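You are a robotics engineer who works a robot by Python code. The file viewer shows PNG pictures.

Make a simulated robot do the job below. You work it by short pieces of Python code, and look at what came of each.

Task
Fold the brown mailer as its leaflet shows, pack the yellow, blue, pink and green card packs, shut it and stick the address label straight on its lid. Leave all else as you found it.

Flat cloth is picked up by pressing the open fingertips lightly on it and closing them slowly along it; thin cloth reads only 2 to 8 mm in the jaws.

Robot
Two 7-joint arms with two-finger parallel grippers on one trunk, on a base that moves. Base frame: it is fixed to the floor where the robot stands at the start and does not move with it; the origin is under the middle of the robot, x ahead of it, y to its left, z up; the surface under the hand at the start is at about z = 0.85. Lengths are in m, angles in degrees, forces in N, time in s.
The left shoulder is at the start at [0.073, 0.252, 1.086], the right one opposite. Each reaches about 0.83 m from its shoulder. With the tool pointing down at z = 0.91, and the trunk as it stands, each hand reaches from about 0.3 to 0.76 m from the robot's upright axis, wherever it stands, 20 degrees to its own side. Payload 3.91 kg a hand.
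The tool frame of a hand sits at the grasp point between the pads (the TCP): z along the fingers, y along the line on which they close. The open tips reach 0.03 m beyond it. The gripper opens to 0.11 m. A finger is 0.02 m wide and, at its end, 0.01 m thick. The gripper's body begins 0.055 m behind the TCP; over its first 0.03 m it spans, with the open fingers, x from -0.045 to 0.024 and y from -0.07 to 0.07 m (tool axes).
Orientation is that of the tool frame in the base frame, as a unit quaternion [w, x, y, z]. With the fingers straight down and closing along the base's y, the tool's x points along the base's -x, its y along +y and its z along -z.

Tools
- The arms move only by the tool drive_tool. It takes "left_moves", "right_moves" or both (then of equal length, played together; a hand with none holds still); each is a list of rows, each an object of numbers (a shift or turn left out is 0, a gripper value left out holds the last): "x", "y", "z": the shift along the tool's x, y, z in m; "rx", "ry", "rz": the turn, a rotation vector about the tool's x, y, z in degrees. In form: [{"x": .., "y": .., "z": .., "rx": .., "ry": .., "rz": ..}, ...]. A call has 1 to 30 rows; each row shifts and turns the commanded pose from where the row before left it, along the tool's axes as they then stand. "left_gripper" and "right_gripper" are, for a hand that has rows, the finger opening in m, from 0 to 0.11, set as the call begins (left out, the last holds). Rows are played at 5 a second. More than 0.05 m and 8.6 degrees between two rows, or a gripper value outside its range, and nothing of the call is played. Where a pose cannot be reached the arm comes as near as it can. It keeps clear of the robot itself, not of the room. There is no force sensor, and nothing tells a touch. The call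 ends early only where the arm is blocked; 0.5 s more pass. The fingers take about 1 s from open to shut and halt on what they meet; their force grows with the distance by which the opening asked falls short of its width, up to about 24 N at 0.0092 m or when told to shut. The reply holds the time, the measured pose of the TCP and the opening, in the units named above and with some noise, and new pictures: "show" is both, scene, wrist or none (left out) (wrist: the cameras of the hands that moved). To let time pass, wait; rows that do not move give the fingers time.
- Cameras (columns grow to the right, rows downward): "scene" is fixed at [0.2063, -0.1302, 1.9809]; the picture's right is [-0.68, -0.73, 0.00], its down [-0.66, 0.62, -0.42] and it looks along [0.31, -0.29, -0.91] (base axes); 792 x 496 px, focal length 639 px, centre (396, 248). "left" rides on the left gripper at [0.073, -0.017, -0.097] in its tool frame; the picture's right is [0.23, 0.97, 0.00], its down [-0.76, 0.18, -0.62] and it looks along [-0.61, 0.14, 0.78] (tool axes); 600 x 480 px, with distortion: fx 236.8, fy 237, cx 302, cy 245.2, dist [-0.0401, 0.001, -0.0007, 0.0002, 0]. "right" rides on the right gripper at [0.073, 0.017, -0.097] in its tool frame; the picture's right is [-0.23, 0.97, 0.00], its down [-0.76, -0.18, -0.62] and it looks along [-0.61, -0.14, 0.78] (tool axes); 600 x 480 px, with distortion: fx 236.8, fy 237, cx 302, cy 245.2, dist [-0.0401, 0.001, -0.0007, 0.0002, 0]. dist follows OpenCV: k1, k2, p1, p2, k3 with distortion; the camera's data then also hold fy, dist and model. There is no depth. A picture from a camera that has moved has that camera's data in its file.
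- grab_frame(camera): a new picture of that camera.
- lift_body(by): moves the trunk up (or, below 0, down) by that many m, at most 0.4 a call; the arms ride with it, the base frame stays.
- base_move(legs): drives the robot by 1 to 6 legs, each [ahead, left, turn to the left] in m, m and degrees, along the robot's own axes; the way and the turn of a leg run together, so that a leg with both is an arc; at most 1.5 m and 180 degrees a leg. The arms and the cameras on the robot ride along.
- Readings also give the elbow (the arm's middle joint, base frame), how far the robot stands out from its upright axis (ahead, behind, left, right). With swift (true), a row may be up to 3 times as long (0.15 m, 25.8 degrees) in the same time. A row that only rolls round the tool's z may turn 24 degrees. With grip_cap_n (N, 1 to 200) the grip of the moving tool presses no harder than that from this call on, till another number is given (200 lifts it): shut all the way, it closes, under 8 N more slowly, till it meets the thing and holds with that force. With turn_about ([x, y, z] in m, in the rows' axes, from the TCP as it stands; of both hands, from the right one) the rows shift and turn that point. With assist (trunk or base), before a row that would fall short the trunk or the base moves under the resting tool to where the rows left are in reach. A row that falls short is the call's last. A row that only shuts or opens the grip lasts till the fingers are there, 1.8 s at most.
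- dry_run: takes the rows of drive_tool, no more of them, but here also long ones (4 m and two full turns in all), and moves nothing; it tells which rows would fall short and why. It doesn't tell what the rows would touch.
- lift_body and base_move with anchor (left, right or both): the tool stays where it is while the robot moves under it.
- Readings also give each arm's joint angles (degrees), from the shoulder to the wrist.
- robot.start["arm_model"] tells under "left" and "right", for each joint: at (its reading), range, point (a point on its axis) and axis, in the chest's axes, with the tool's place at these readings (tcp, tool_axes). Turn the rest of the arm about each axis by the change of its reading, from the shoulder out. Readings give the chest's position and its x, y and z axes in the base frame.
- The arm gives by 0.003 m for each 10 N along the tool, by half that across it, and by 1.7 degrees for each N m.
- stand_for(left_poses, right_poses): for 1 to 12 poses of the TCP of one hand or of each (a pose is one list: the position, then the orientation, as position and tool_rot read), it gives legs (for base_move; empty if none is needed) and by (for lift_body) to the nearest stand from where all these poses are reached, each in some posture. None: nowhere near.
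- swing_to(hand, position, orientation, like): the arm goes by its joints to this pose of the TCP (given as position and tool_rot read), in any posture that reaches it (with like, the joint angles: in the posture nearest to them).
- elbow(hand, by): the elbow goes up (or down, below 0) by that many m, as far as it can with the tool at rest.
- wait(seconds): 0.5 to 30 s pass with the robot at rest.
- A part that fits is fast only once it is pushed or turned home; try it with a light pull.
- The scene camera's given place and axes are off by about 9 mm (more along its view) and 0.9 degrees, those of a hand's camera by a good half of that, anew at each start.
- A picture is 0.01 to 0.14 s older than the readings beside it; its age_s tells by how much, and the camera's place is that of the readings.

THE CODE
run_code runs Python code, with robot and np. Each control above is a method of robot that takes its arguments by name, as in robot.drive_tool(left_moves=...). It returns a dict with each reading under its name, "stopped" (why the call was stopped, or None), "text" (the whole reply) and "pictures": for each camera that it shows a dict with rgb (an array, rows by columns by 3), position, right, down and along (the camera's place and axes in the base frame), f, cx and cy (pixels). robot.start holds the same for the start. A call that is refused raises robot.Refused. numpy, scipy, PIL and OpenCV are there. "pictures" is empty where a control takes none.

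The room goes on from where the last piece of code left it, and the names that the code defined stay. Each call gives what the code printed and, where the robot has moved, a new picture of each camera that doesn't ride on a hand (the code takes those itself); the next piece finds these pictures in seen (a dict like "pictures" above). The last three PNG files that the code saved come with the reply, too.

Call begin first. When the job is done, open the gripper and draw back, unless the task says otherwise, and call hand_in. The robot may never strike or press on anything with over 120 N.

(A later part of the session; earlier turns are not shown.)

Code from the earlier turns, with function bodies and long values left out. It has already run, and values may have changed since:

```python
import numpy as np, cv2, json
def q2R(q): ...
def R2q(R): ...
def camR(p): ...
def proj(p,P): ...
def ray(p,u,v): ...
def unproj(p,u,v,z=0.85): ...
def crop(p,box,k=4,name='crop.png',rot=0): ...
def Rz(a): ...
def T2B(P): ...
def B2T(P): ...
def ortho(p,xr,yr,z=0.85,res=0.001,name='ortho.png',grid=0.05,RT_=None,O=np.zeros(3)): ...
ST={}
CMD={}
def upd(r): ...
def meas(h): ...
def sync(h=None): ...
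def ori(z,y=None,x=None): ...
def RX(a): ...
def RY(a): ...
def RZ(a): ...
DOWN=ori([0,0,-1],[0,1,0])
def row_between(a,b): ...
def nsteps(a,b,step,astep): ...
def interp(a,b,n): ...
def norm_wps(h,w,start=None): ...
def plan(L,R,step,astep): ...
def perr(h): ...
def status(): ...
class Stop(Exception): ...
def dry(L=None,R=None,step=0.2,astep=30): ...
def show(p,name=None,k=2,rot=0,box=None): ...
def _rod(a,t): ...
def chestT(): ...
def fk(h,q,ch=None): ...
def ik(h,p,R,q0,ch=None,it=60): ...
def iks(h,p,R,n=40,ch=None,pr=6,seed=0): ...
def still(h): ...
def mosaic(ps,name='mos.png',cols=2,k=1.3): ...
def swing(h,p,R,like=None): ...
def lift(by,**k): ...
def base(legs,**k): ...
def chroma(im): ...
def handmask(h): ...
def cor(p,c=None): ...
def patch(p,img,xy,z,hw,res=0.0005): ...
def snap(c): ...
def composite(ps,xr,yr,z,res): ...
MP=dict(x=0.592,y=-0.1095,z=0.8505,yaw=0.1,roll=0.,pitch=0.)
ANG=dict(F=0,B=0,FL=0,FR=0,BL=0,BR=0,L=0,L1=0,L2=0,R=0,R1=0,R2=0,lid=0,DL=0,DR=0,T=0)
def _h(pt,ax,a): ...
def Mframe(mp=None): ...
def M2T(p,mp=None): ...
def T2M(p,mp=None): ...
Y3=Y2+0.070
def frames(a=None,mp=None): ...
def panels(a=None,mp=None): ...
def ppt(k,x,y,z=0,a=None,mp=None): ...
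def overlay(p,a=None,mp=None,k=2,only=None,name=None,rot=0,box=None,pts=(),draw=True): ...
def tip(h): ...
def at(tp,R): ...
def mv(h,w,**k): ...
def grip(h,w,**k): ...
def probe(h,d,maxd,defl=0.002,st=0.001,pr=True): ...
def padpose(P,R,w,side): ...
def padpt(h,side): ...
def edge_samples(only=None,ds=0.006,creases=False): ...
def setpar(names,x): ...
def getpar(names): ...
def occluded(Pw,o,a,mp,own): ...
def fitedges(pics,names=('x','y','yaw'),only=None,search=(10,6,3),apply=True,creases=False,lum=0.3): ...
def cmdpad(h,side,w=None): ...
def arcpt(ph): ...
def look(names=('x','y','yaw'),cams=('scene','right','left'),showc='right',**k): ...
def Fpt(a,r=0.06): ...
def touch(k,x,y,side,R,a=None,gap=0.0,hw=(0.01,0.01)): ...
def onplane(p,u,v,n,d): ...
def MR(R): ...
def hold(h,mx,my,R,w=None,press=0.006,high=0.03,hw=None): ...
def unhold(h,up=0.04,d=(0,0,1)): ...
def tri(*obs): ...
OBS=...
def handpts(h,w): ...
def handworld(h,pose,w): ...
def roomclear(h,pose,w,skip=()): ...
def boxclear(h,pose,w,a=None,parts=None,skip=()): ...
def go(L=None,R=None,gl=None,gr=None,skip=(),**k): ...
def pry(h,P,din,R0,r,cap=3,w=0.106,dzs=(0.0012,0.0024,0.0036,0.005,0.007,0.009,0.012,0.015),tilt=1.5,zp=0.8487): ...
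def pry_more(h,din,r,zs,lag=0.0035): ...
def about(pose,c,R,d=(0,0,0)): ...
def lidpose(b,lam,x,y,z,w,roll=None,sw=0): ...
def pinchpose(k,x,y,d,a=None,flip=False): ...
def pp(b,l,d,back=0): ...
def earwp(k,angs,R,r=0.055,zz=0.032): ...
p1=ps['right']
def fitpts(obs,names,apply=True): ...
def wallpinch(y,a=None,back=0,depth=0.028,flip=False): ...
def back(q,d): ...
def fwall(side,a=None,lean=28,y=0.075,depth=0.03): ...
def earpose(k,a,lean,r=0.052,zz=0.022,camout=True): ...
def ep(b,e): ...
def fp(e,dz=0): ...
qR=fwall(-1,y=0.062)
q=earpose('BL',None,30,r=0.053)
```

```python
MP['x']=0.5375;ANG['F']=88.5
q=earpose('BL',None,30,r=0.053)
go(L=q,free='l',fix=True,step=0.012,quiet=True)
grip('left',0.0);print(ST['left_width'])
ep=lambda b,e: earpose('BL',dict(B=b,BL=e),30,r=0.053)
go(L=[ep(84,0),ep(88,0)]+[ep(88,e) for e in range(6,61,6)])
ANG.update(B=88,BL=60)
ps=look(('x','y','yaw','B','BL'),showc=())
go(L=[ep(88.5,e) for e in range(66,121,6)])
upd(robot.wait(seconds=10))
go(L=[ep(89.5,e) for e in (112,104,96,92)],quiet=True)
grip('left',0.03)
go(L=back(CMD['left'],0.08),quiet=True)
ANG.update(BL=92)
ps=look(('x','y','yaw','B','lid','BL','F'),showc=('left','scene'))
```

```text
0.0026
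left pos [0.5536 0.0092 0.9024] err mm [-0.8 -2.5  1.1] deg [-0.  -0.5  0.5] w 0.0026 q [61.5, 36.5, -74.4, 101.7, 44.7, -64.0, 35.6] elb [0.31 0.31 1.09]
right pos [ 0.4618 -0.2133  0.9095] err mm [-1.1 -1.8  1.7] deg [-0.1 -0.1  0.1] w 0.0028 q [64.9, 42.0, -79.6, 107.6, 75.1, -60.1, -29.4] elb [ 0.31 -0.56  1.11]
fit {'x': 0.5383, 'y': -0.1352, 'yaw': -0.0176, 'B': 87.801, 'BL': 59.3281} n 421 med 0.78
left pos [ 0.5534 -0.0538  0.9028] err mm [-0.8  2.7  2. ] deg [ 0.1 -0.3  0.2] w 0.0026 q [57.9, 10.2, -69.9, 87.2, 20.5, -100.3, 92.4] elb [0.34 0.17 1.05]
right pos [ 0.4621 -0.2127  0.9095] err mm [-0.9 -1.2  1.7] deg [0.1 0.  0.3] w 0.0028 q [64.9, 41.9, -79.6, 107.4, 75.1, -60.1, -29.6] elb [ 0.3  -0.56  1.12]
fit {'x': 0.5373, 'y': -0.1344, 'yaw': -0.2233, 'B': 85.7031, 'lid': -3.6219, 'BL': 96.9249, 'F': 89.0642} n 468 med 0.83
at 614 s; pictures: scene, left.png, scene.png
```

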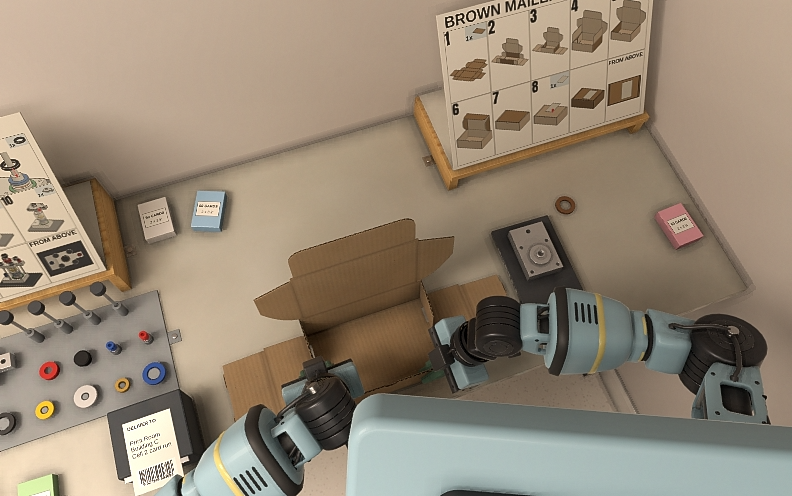

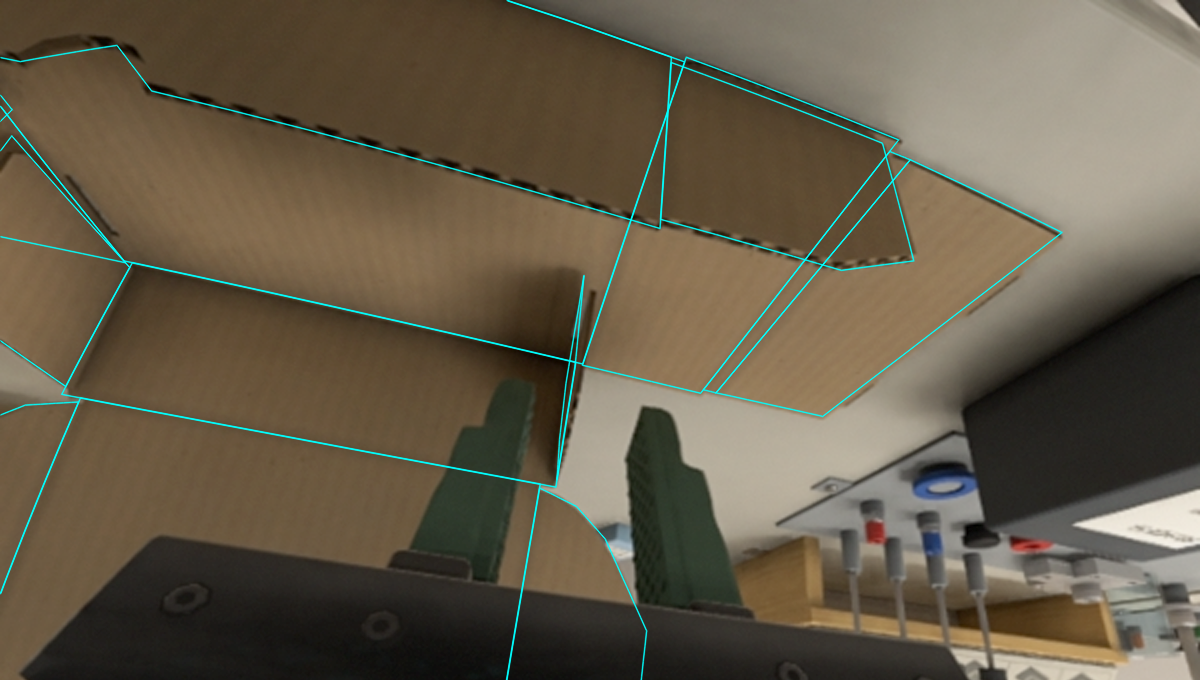

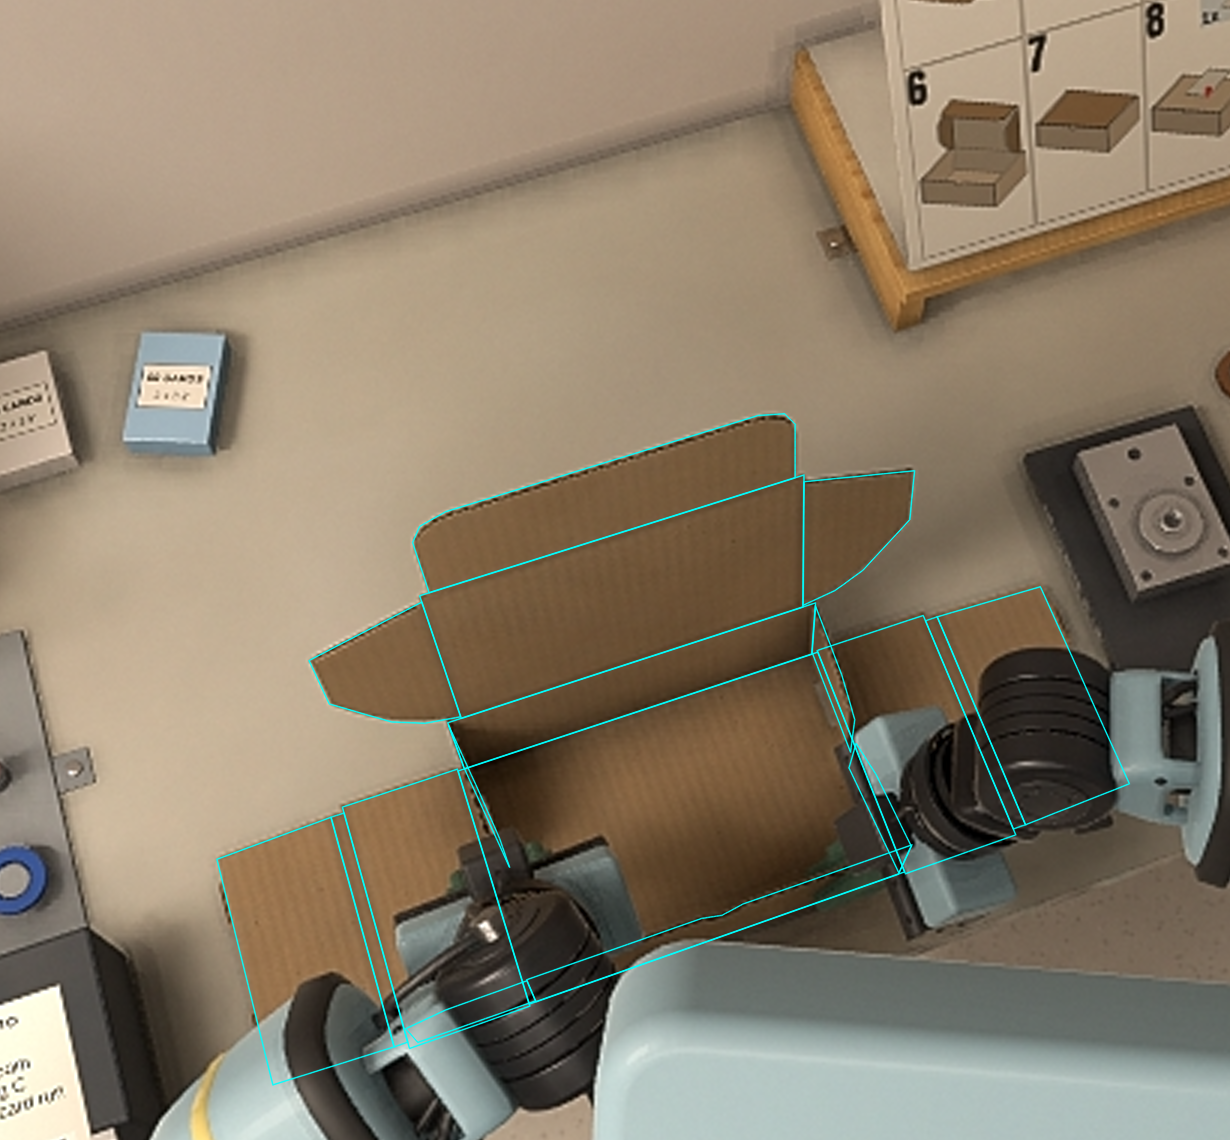

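```python
ANG['F']=88.3
def fp(e,dz=0): q=earpose('FL',dict(FL=e),0,r=0.05,zz=0.028,camout=False); return (q[0]+[0,0,dz],q[1])
go(L=[(CMD['left'][0]+[-0.01,0.02,0.03],None),([0.47,0.03,1.0],RZ(45)@DOWN),back(fp(0),0.07)],free='l',fix=True,quiet=True)
ps=look(('x','y','yaw','FL'),showc=())
go(L=fp(ANG['FL']),free='l',fix=True,step=0.015,quiet=True)
grip('left',0.0);print(ST['left_width'])
go(L=[fp(e,0.0005) for e in range(5,61,5)])
go(L=[fp(e,0.0005) for e in range(65,119,5)])
upd(robot.wait(seconds=10))
go(L=[fp(e) for e in (110,104,96,92)],quiet=True)
grip('left',0.03)
go(L=back(CMD['left'],0.08),quiet=True)
ANG['FL']=92
ps=look(('x','y','yaw','F','FL','B','BL'),showc=('left','scene'))
```

```text
fit {'x': 0.5392, 'y': -0.1359, 'yaw': 0.2365, 'FL': -3.9279} n 456 med 0.89
0.0023
left pos [5.068e-01 8.000e-04 9.124e-01] err mm [ 0.2 -0.8  1.3] deg [ 0.2  0.1 -0.2] w 0.0023 q [70.4, 27.7, -79.5, 95.4, 63.9, -88.7, 95.3] elb [0.35 0.27 1.12]
right pos [ 0.4635 -0.2118  0.9097] err mm [ 0.6 -0.2  1.9] deg [ 0.  -0.1 -0.2] w 0.0028 q [64.7, 42.1, -79.5, 107.6, 74.7, -59.7, -29.1] elb [ 0.3  -0.56  1.11]
left pos [ 0.5087 -0.0445  0.9117] err mm [-0.2  0.1  0.6] deg [ 0.1  0.1 -0.5] w 0.0023 q [76.1, 21.1, -87.2, 90.7, 67.8, -84.7, 44.6] elb [0.37 0.23 1.14]
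right pos [ 0.4631 -0.2137  0.9098] err mm [ 0.1 -2.2  2. ] deg [ 0.  -0.1 -0.2] w 0.0028 q [64.7, 42.2, -79.5, 107.6, 74.8, -59.7, -29.2] elb [ 0.31 -0.57  1.12]
fit {'x': 0.5377, 'y': -0.1343, 'yaw': -0.2502, 'F': 90.1298, 'FL': 91.2476, 'B': 83.2269, 'BL': 93.9425} n 481 med 0.75
at 640 s; pictures: scene, left.png, scene.png
```

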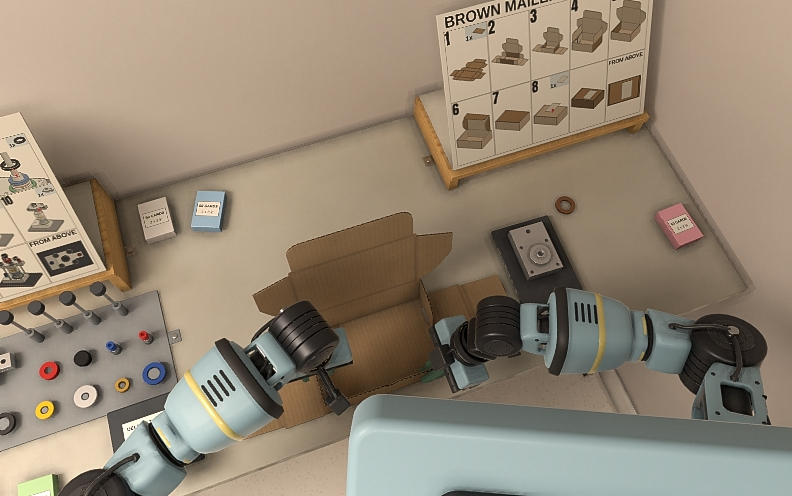

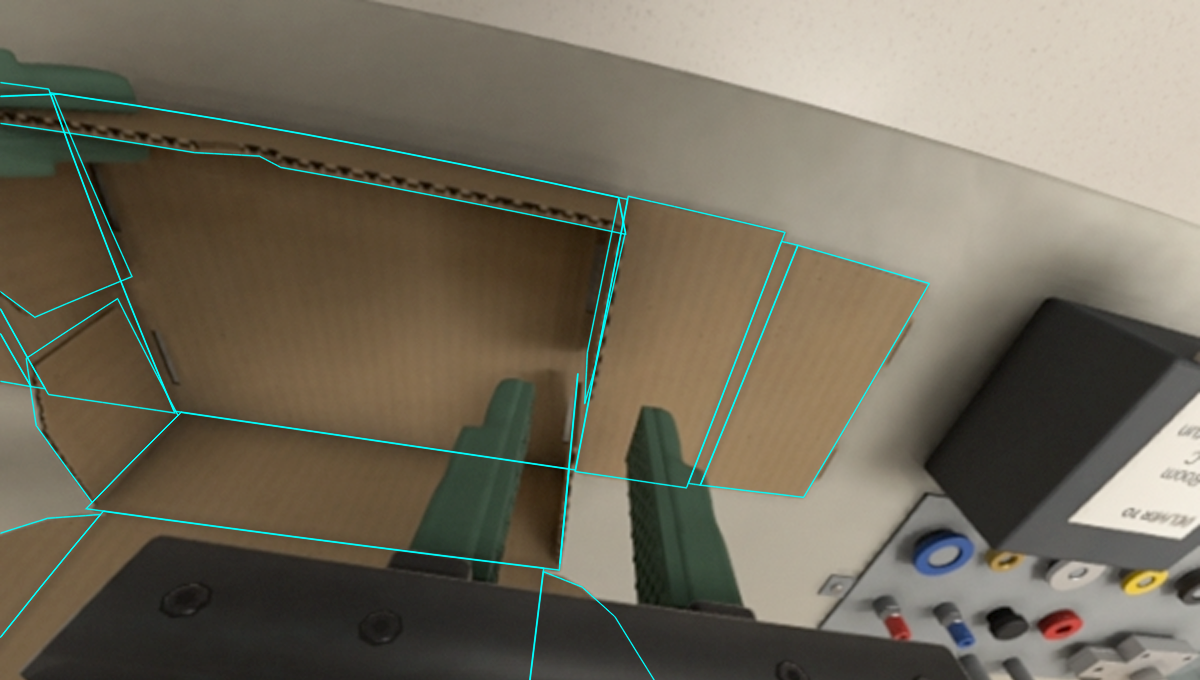

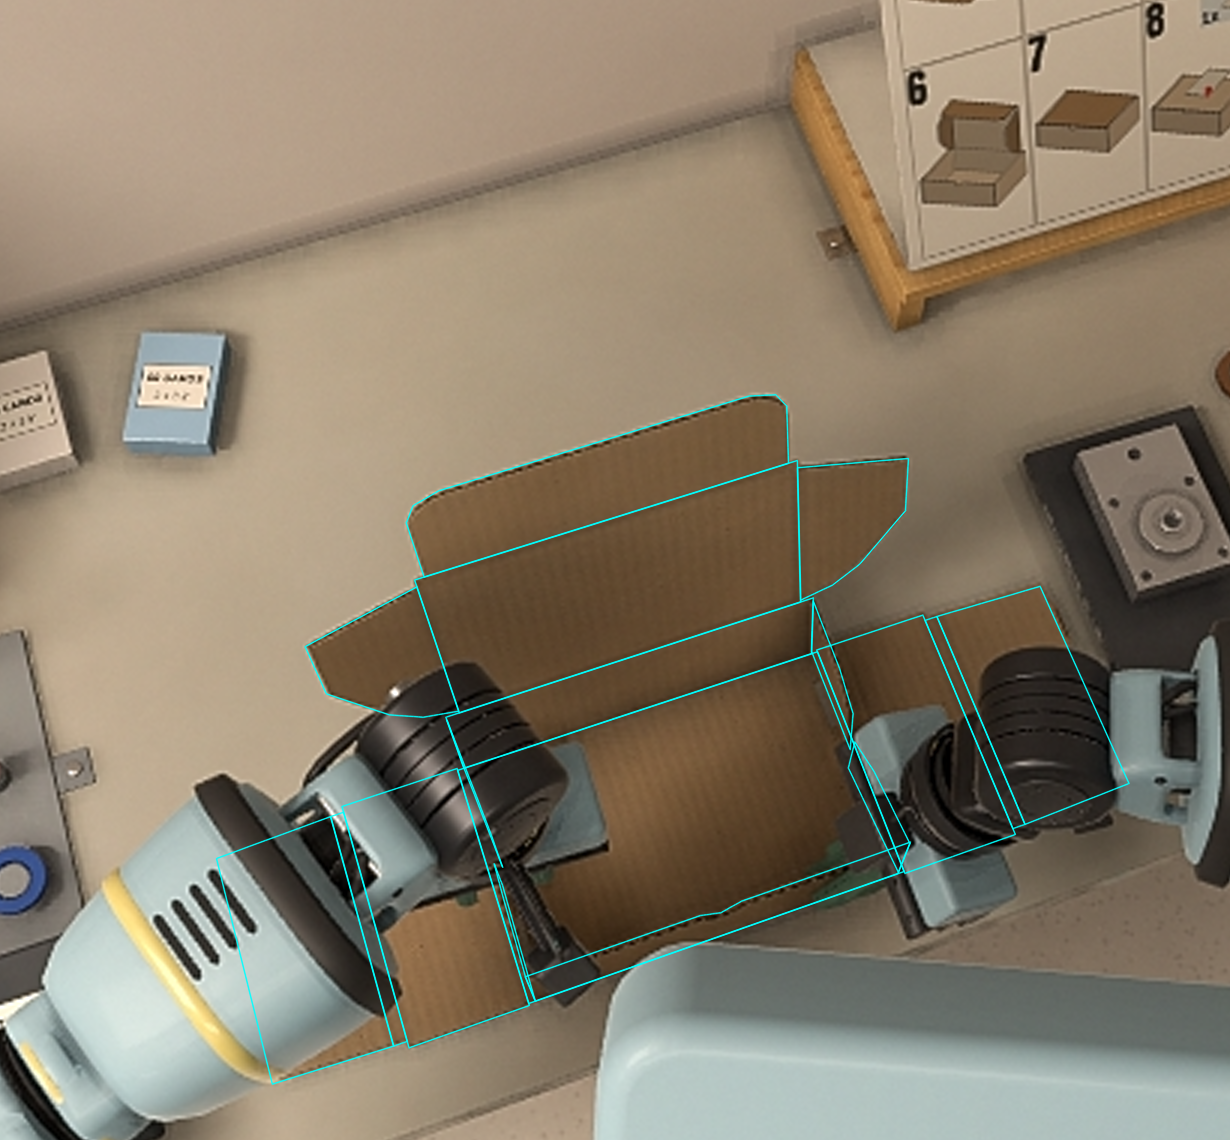

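```python
OBS['plate']=([0.52,-0.55,0.8],[0.695,-0.42,0.868]);OBS['part']=([0.56,-0.535,0.8],[0.68,-0.44,0.897])
ANG['F']=88.5
q0=CMD['right']
go(R=(q0[0]+[-0.012,0.034,0],None),step=0.008,quiet=True)
MP['x']-=0.012;MP['y']+=0.034
grip('right',0.03)
go(R=[back(CMD['right'],0.09),([0.50,-0.33,1.02],RZ(45)@DOWN),([0.52,-0.33,0.97],DOWN)],quiet=True)
RLx=MR(RX(-8)@RZ(-90)@DOWN)
P=M2T([0.0,0.05,0.003]);print(boxclear('left',at(P,RLx),0.07))
go(L=at(P+[0,0.015,0.11],RLx),gl=0.07,free='l',quiet=True)
ps=look(('x','y','yaw','B','lid','F'),showc=())
hold('left',0.0,0.05,RLx,0.07,high=0.1)
ps=look(('x','y','yaw','B','F','FR','BR'),showc=('right','left'))
```

```text
{'body': (0.013, 'F'), 'finger': (0.002, 'base'), 'wrist': (0.04, 'lid'), 'cam': (0.045, 'FL')}
fit {'x': 0.5257, 'y': -0.1035, 'yaw': 0.0477, 'B': 82.4175, 'lid': -3.1896, 'F': 87.7452} n 529 med 0.70
hold left [ 0.5257 -0.0551  0.8527] lag [ 0.  -1.9  5.1]
fit {'x': 0.5269, 'y': -0.1026, 'yaw': -0.1156, 'B': 82.6692, 'F': 87.7437, 'FR': 89.7931, 'BR': 90.3619} n 484 med 0.80
at 652 s; pictures: scene, right.png, left.png
```

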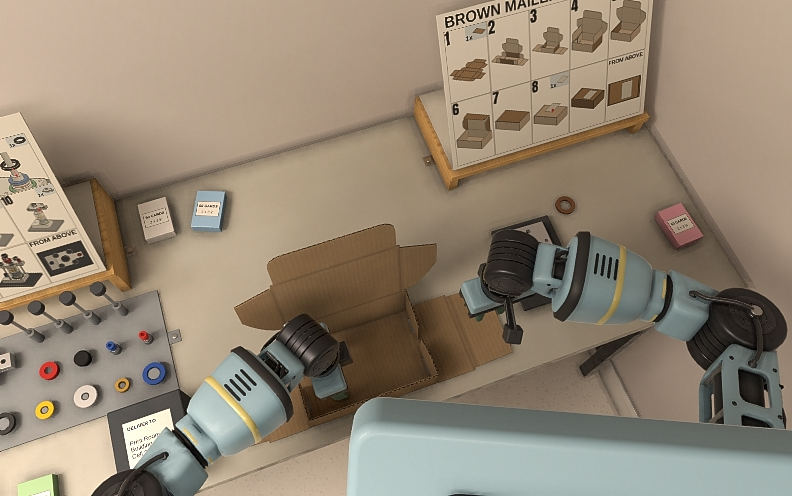

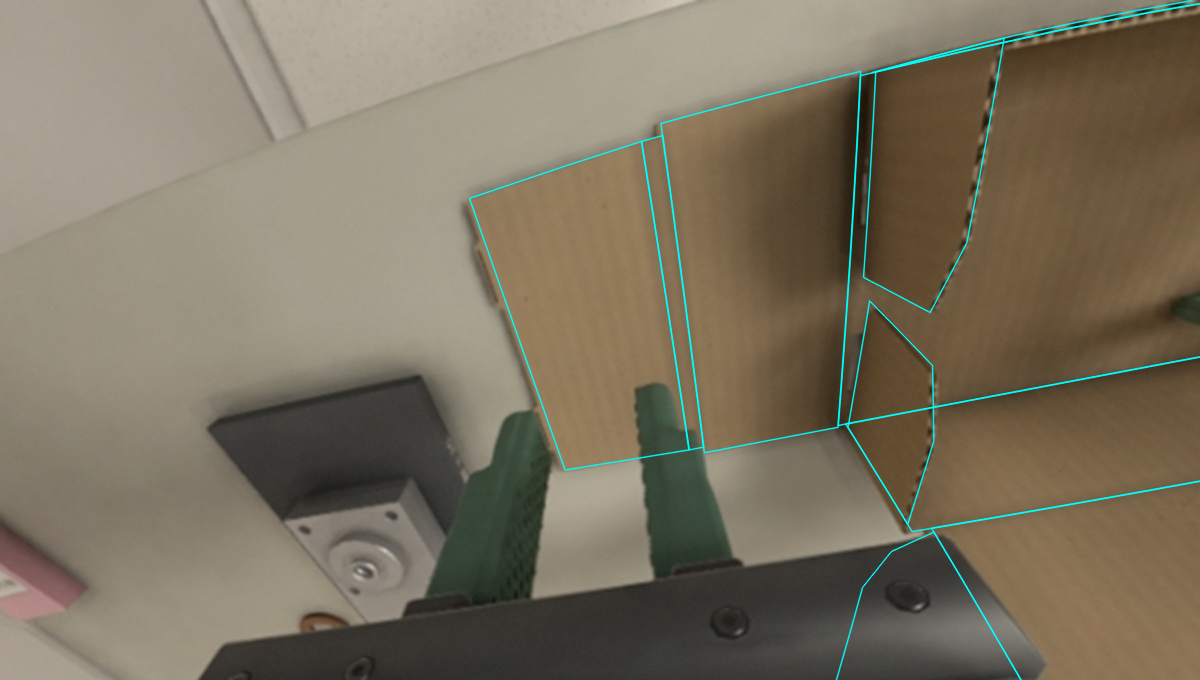

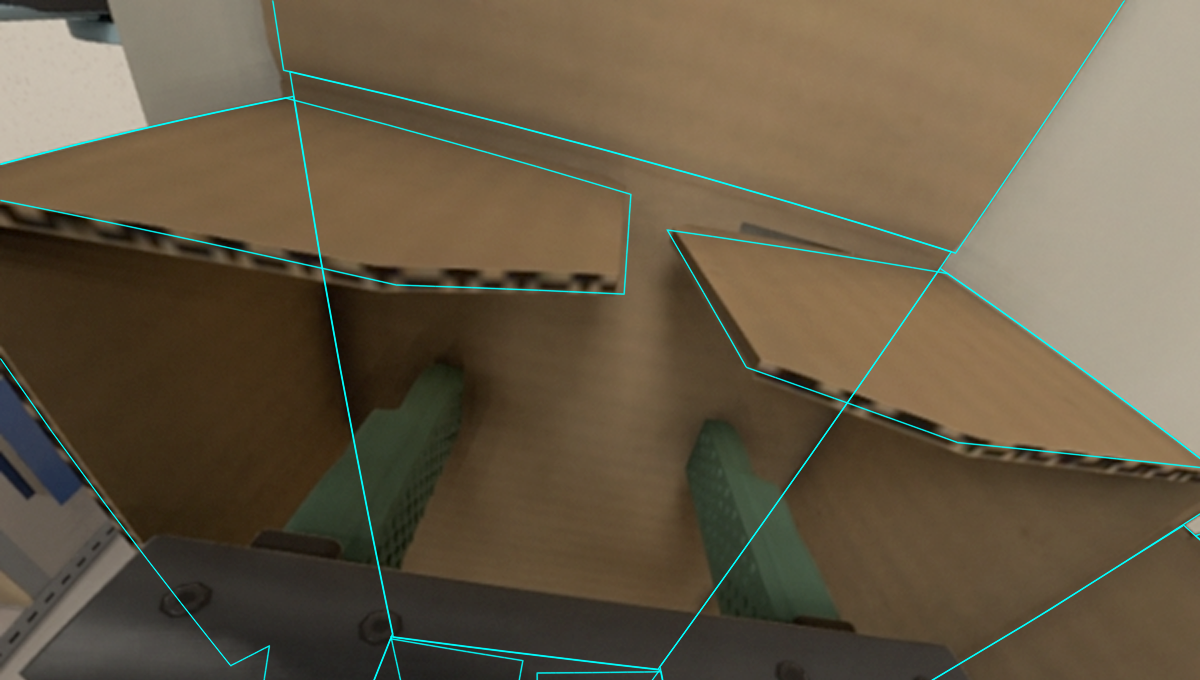

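```python
go(L=(CMD['left'][0]+[0,0,-0.0015],None),quiet=True,check=False)
MP['y']=-0.1038
din=MR(np.eye(3))[:,1]
ok=pry('right',M2T([0.0,-Y3,0]),din,MR(DOWN),0.076)
if ok: ok=pry_more('right',din,0.076,[0.003]*6)
print(ok)
ANG.update(R=2,R1=10,R2=10)
ps=look(('R','R1','R2'),showc=('right',))
```

```text
down [ 0.5272 -0.3753  0.8505] [ 0.5265 -0.2691  0.8535] [ 0.4 -0.2  1.7]
closed 0.0905 [ 0.5275 -0.3704  0.8507] edge off -0.4 [ 0.8 -3.1  1.5]
  dz 0.0012 [ 0.5275 -0.3704  0.8507] 0.0905 lag 3.3
  dz 0.0024 [ 0.5275 -0.3704  0.8509] 0.0904 lag 3.4
  dz 0.0036 [ 0.5263 -0.3688  0.853 ] 0.0871 lag 3.7
  dz 0.005 [ 0.5267 -0.3699  0.8543] 0.087 lag 5.1
  dz 0.007 [ 0.5269 -0.3689  0.8559] 0.087 lag 4.3
  dz 0.009 [ 0.527  -0.3699  0.8595] 0.0871 lag 5.3
  dz 0.012 [ 0.5274 -0.3685  0.8616] 0.0875 lag 4.1
  dz 0.015 [ 0.5272 -0.3679  0.8652] 0.0875 lag 4.1
   [ 0.5273 -0.3679  0.8689] 0.0874 lag 4.4
   [ 0.5284 -0.3672  0.8707] 0.0871 lag 4.3
   [ 0.5272 -0.3675  0.8738] 0.0872 lag 5.0
   [ 0.5272 -0.3658  0.8764] 0.0872 lag 3.7
   [ 0.5268 -0.3642  0.8795] 0.0871 lag 3.2
   [ 0.528  -0.3637  0.8834] 0.0872 lag 4.0
True
fit {'R': 3.3788, 'R1': 7.8238, 'R2': 11.5025} n 439 med 1.00
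at 673 s; pictures: scene, right.png
```

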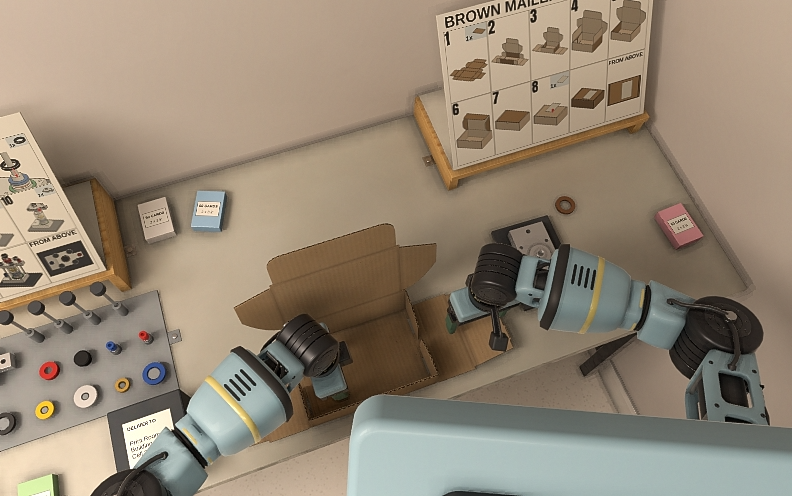

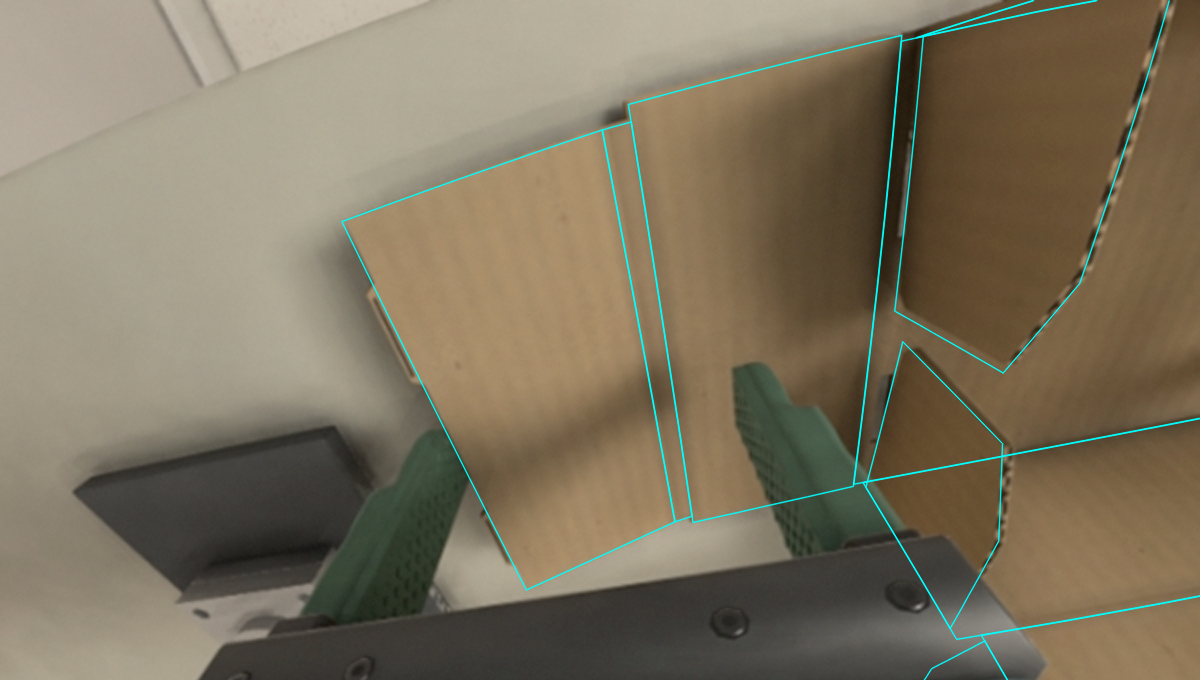

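```python
ok=pry_more('right',din,0.082,[0.003]*3)
upd(robot.wait(seconds=12)); print(ST['right_width'])
grip('right',0.11,grip_cap_n=200)
go(R=[(CMD['right'][0]+[0,-0.005,0.03],None),([0.48,-0.39,0.96],MR(RZ(-30)@RX(30)@DOWN))],quiet=True)
ANG.update(R=1,R1=7,R2=7)
ps=look(('x','y','yaw','R','R2'),showc=('right',))
```

```text
[ 0.5279 -0.3618  0.8864] 0.0869 lag 3.4
   [ 0.5274 -0.3603  0.8887] 0.0873 lag 3.3
   [ 0.5279 -0.3595  0.8919] 0.0872 lag 4.3
0.0867
fit {'x': 0.5268, 'y': -0.1027, 'yaw': -0.2659, 'R': 0.1867, 'R2': -2.0273} n 502 med 0.93
at 692 s; pictures: scene, right.png
```

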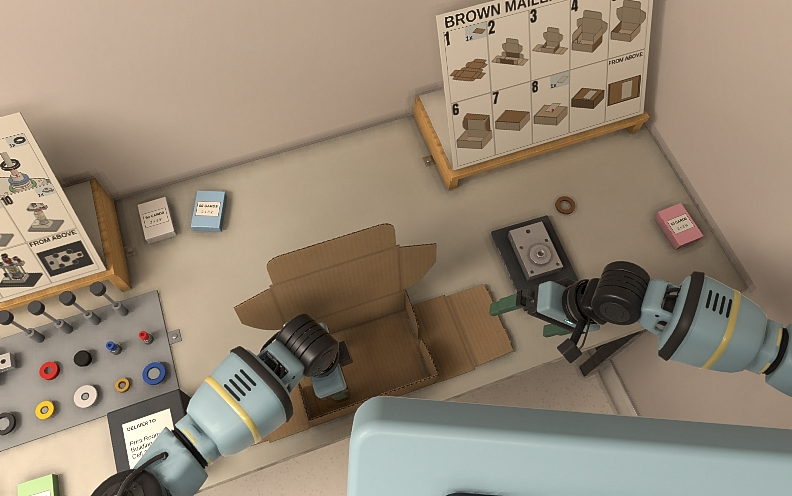

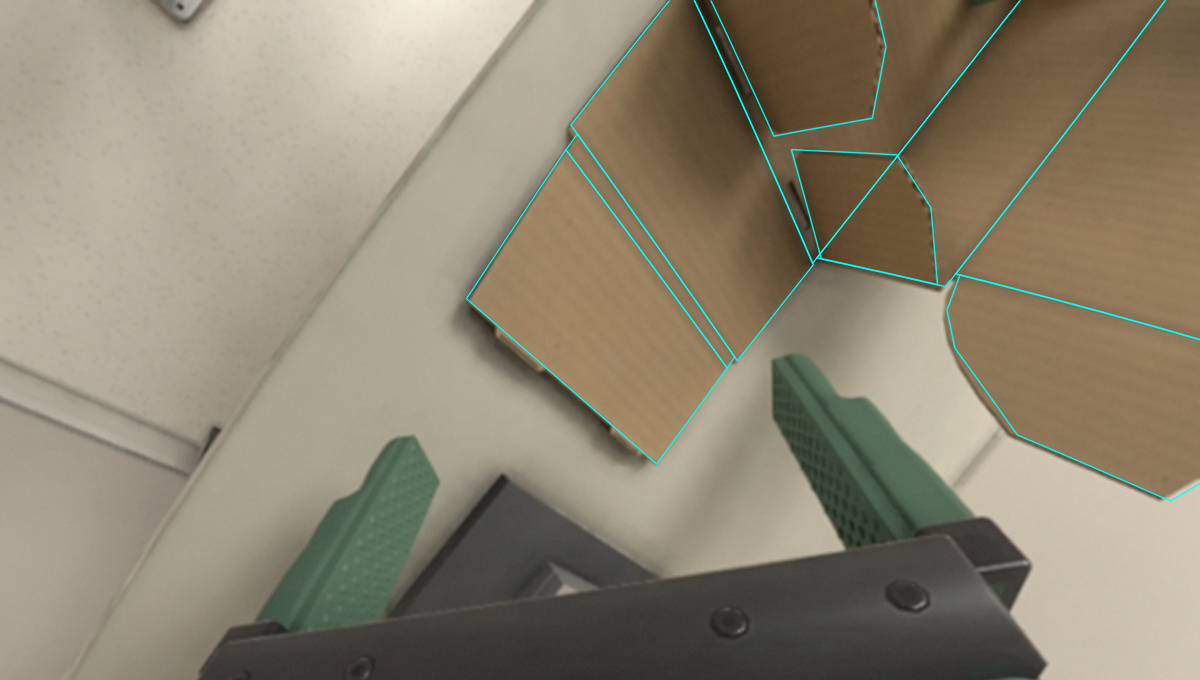

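```python
MP.update(y=-0.1033,yaw=-0.1)
w=0.04;Rr=lambda l: MR(RX(l)@DOWN)
E=M2T([0,-Y3,0])
go(R=padpose([E[0],E[1]-0.008,0.875],Rr(20),w,-1),gr=w,free='r',quiet=True)
go(R=padpose([E[0],E[1]-0.006,0.857],Rr(20),w,-1),free='r',fix=True,step=0.01,quiet=True)
go(R=padpose([E[0],E[1]-0.005,0.8538],Rr(20),w,-1),quiet=True,step=0.003);print(padpt('right',-1),perr('right')[0])
go(R=padpose([E[0],E[1]+0.004,0.8542],Rr(20),w,-1),quiet=True,step=0.002);print(padpt('right',-1),perr('right')[0])
p1=snap('right')
ok=pry_more('right',din,0.085,[0.002,0.003,0.003,0.004,0.004,0.004,0.004,0.004],lag=0.003)
ANG.update(R=2,R1=10,R2=10)
ps=look(('R','R2'),showc=('right',));overlay(p1,draw=False,name='p1.png');
```

```text
ROOM right (0.0003, 'plate', np.str_('finger'))
Traceback (most recent call last):
  File "code80", line 5, in <module>
    go(R=padpose([E[0],E[1]-0.008,0.875],Rr(20),w,-1),gr=w,free='r',quiet=True)
    ~~^^^^^^^^^^^^^^^^^^^^^^^^^^^^^^^^^^^^^^^^^^^^^^^^^^^^^^^^^^^^^^^^^^^^^^^^^
  File "code48", line 53, in go
    if c[0]<0.004 and c[0]<c0[0]-0.0005: print('ROOM',h,c); raise Stop('room')
                                                            ^^^^^^^^^^^^^^^^^^
Stop: room
at 692 s; pictures: none, as the robot has not moved
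```

```python
grip('right',w)
go(R=padpose([E[0],E[1]-0.008,0.875],Rr(20),w,-1),free='r',quiet=True)
go(R=padpose([E[0],E[1]-0.006,0.857],Rr(20),w,-1),free='r',fix=True,step=0.01,quiet=True)
go(R=padpose([E[0],E[1]-0.005,0.8538],Rr(20),w,-1),quiet=True,step=0.003);print(padpt('right',-1),perr('right')[0])
go(R=padpose([E[0],E[1]+0.004,0.8542],Rr(20),w,-1),quiet=True,step=0.002);print(padpt('right',-1),perr('right')[0])
p1=snap('right')
ok=pry_more('right',din,0.085,[0.002,0.003,0.003,0.004,0.004,0.004,0.004,0.004],lag=0.003)
ANG.update(R=2,R1=10,R2=10)
ps=look(('R','R2'),showc=('right',));overlay(p1,draw=False,name='p1.png');
```

```text
[ 0.5282975  -0.37351658  0.8536183 ] [ 0.00190086  0.00118348 -0.00023118]
[ 0.52660195 -0.36792487  0.85427786] [ 8.99155794e-05 -2.27391414e-03  6.88185099e-05]
   [ 0.527  -0.3671  0.8537] 0.0407 lag 1.6
   [ 0.5278 -0.3663  0.8576] 0.0408 lag 1.6
   [ 0.5272 -0.3673  0.8616] 0.0408 lag 3.6
   [ 0.526  -0.3658  0.8653] 0.0406 lag 2.6
   [ 0.5272 -0.3626  0.8683] 0.0406 lag 0.5
   [ 0.5274 -0.3628  0.8737] 0.0407 lag 2.7
   [ 0.5277 -0.3592  0.8773] 0.0407 lag 0.6
   [ 0.5278 -0.3561  0.8815] 0.0407 lag 0.1
fit {'R': 5.3021, 'R2': 11.7827} n 471 med 1.00
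at 702 s; pictures: scene, right.png, p1.png
```

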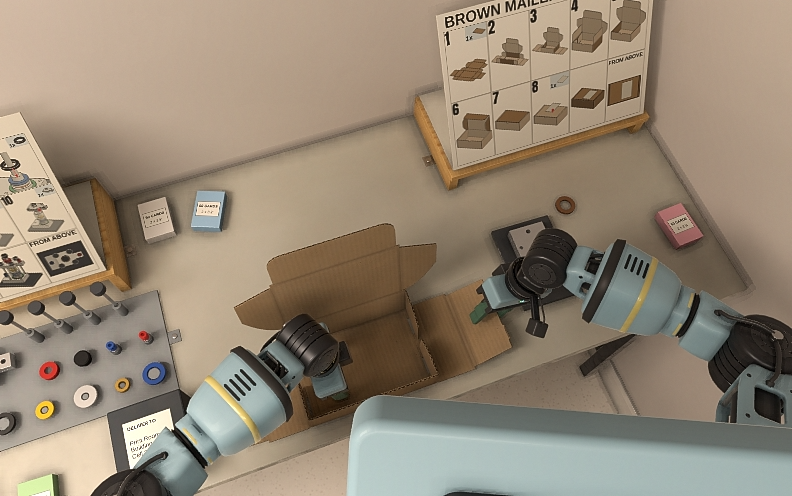

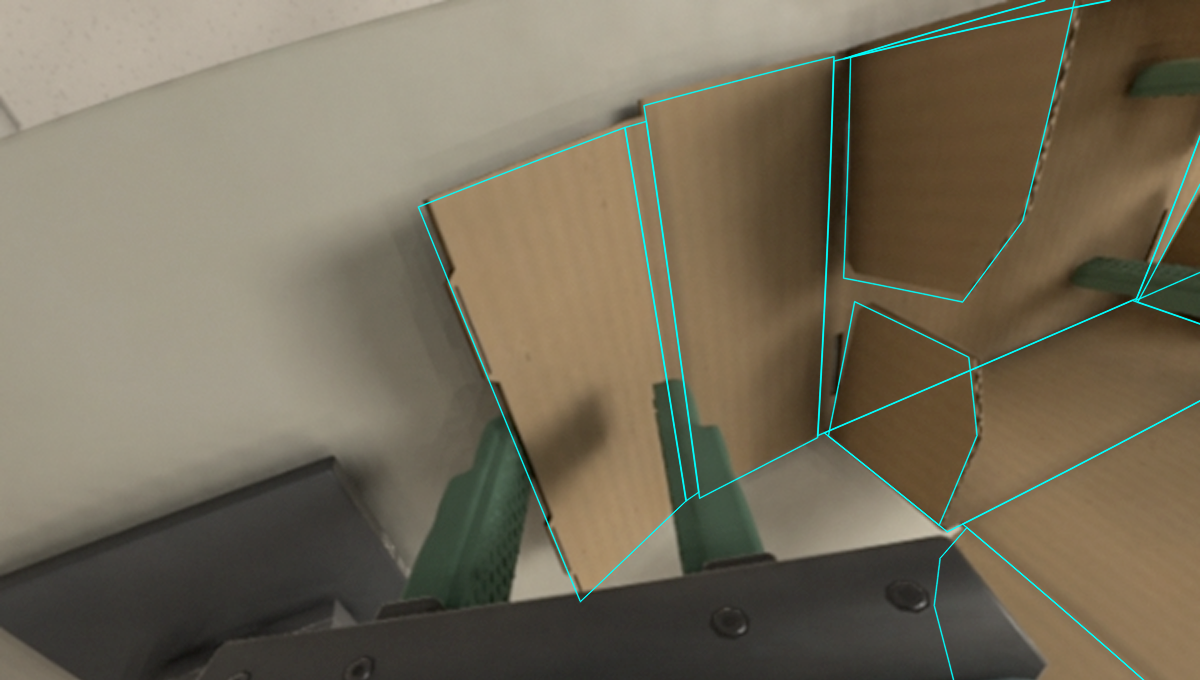

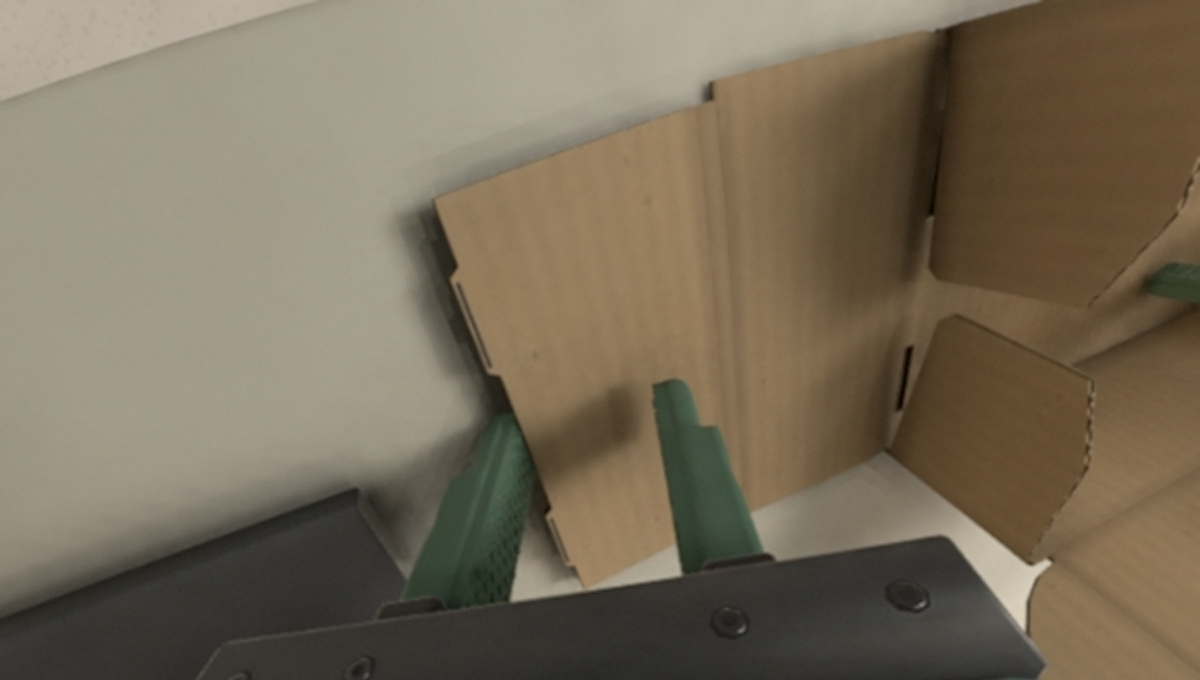

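```python
def sidepose(s_,o,st,ang,x=-0.005,dep=0.04,off=0.):
    n='L' if s_>0 else 'R';a={n:o,n+'1':st/2,n+'2':st/2};t=np.radians(ang)
    q=pinchpose(n+'2',x,s_*(Y3-dep),(np.sin(t),-s_*np.cos(t)),a,flip=(s_>0))
    return (q[0]+frames(a)[n+'2'][:3,2]*off,q[1])
W=[padpose(padpt('right',-1)+[0,0.005,0.004],Rr(35),w,-1),sidepose(-1,9,38,0,x=0,dep=0.022,off=w/2-0.001),sidepose(-1,10,38,15,x=0,dep=0.03,off=w/2-0.001),sidepose(-1,12,38,35,dep=0.035,off=0.010)]
for q in W: print(q[0].round(3),q[1][:,0].round(2),roomclear('right',q,w))
for o,st in [(12,38),(40,32),(70,30),(92,30)]:
    q=sidepose(-1,o,st,35,dep=0.035);print(o,q[0].round(3),(q[0]-0.19*q[1][:,2]).round(3),roomclear('right',q,0),boxclear('right',q,0,dict(R=o,R1=st/2,R2=st/2),parts=('body','cam','wrist')))
print(meas('left')[0]-0.19*meas('left')[1][:,2])
print(dry(R=W+[sidepose(-1,o,st,35,dep=0.035) for o,st in [(12,38),(40,32),(70,30),(92,30)]]))
go(R=W,step=0.008,astep=4)
ANG.update(R=8,R1=16,R2=16)
ps=look(('R','R2'),showc=('right',))
```

```text
[ 0.528 -0.352  0.922] [-1.  0.  0.] (0.0302, 'part', np.str_('body'))
[ 0.526 -0.337  0.936] [-1.  0. -0.] (0.0352, 'part', np.str_('body'))
[ 0.519 -0.329  0.932] [-0.97  0.17 -0.19] (0.0413, 'part', np.str_('body'))
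[ 0.504 -0.327  0.922] [-0.82  0.37 -0.44] (0.0453, 'bench', np.str_('finger'))
12 [ 0.504 -0.335  0.916] [ 0.395 -0.435  1.035] (0.0449, 'bench', np.str_('body')) {'body': (0.022, 'R2'), 'wrist': (0.055, 'R2'), 'cam': (0.064, 'R2')}
40 [ 0.504 -0.298  0.961] [ 0.395 -0.345  1.109] (0.0941, 'bench', np.str_('finger')) {'body': (0.022, 'R2'), 'wrist': (0.055, 'R2'), 'cam': (0.064, 'R2')}
70 [ 0.504 -0.235  0.985] [ 0.395 -0.207  1.138] (0.119, 'bench', np.str_('finger')) {'body': (0.022, 'R2'), 'wrist': (0.055, 'R2'), 'cam': (0.064, 'R2')}
92 [ 0.504 -0.183  0.981] [ 0.396 -0.101  1.113] (0.1154, 'bench', np.str_('finger')) {'body': (0.022, 'R2'), 'wrist': (0.055, 'R2'), 'cam': (0.064, 'R2')}
[ 0.52632415 -0.0264206   1.07088446]
every row is in reach
left pos [ 0.5257 -0.0515  0.8825] err mm [ 0.1 -2.2  6.6] deg [ 0.4 -0.  -0.4] w 0.0702 q [74.6, 21.3, -87.8, 84.1, 72.2, -74.8, -27.7] elb [0.37 0.23 1.13]
right pos [ 0.5025 -0.3281  0.9216] err mm [-1.7 -0.7 -0.8] deg [-0.2 -0.   0.2] w 0.0403 q [40.3, 61.3, -60.6, 116.2, 44.2, -30.3, 72.0] elb [ 0.19 -0.65  1.11]
fit {'R': 12.5963, 'R2': 14.0951} n 487 med 1.00
at 706 s; pictures: scene, right.png
```

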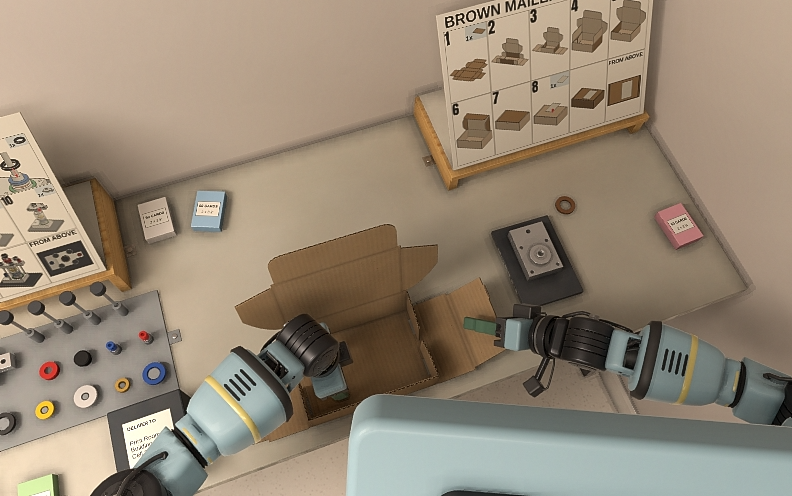

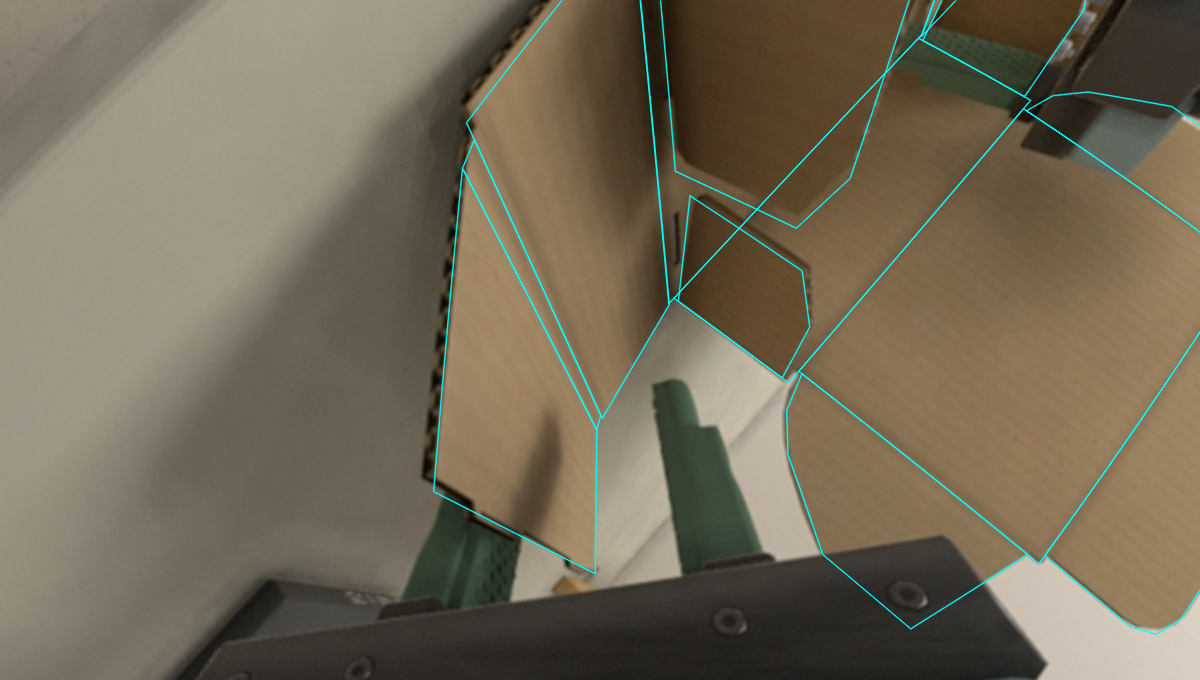

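```python
sp=lambda o,st: sidepose(-1,o,st,35,dep=0.035)
go(R=sp(12,38),gr=0.012,quiet=True,step=0.004)
grip('right',0.0);print(ST['right_width'])
go(R=[sp(o,38-(o-12)*0.2) for o in range(16,61,4)])
ANG.update(R=60,R1=14,R2=14)
ps=look(('x','y','yaw','R','R2','B','lid','F','FR','BR'),showc=('right','scene'))
```

```text
0.0027
left pos [ 0.5257 -0.0523  0.8837] err mm [ 0.1 -2.9  7.8] deg [ 0.1  0.  -0.1] w 0.0702 q [74.5, 21.2, -87.7, 84.0, 72.2, -74.5, -27.4] elb [0.36 0.23 1.13]
right pos [ 0.5054 -0.2591  0.9793] err mm [ 1.1  0.4 -1.3] deg [-0.1  0.3  0. ] w 0.0026 q [58.8, 38.8, -68.4, 123.0, 28.7, -90.2, 72.8] elb [ 0.3  -0.55  1.09]
fit {'x': 0.5271, 'y': -0.1055, 'yaw': -0.5383, 'R': 60.4108, 'R2': 13.428, 'B': 82.3972, 'lid': -2.7832, 'F': 86.5693, 'FR': 84.8529, 'BR': 89.8559} n 442 med 0.86
at 711 s; pictures: scene, right.png, scene.png
```

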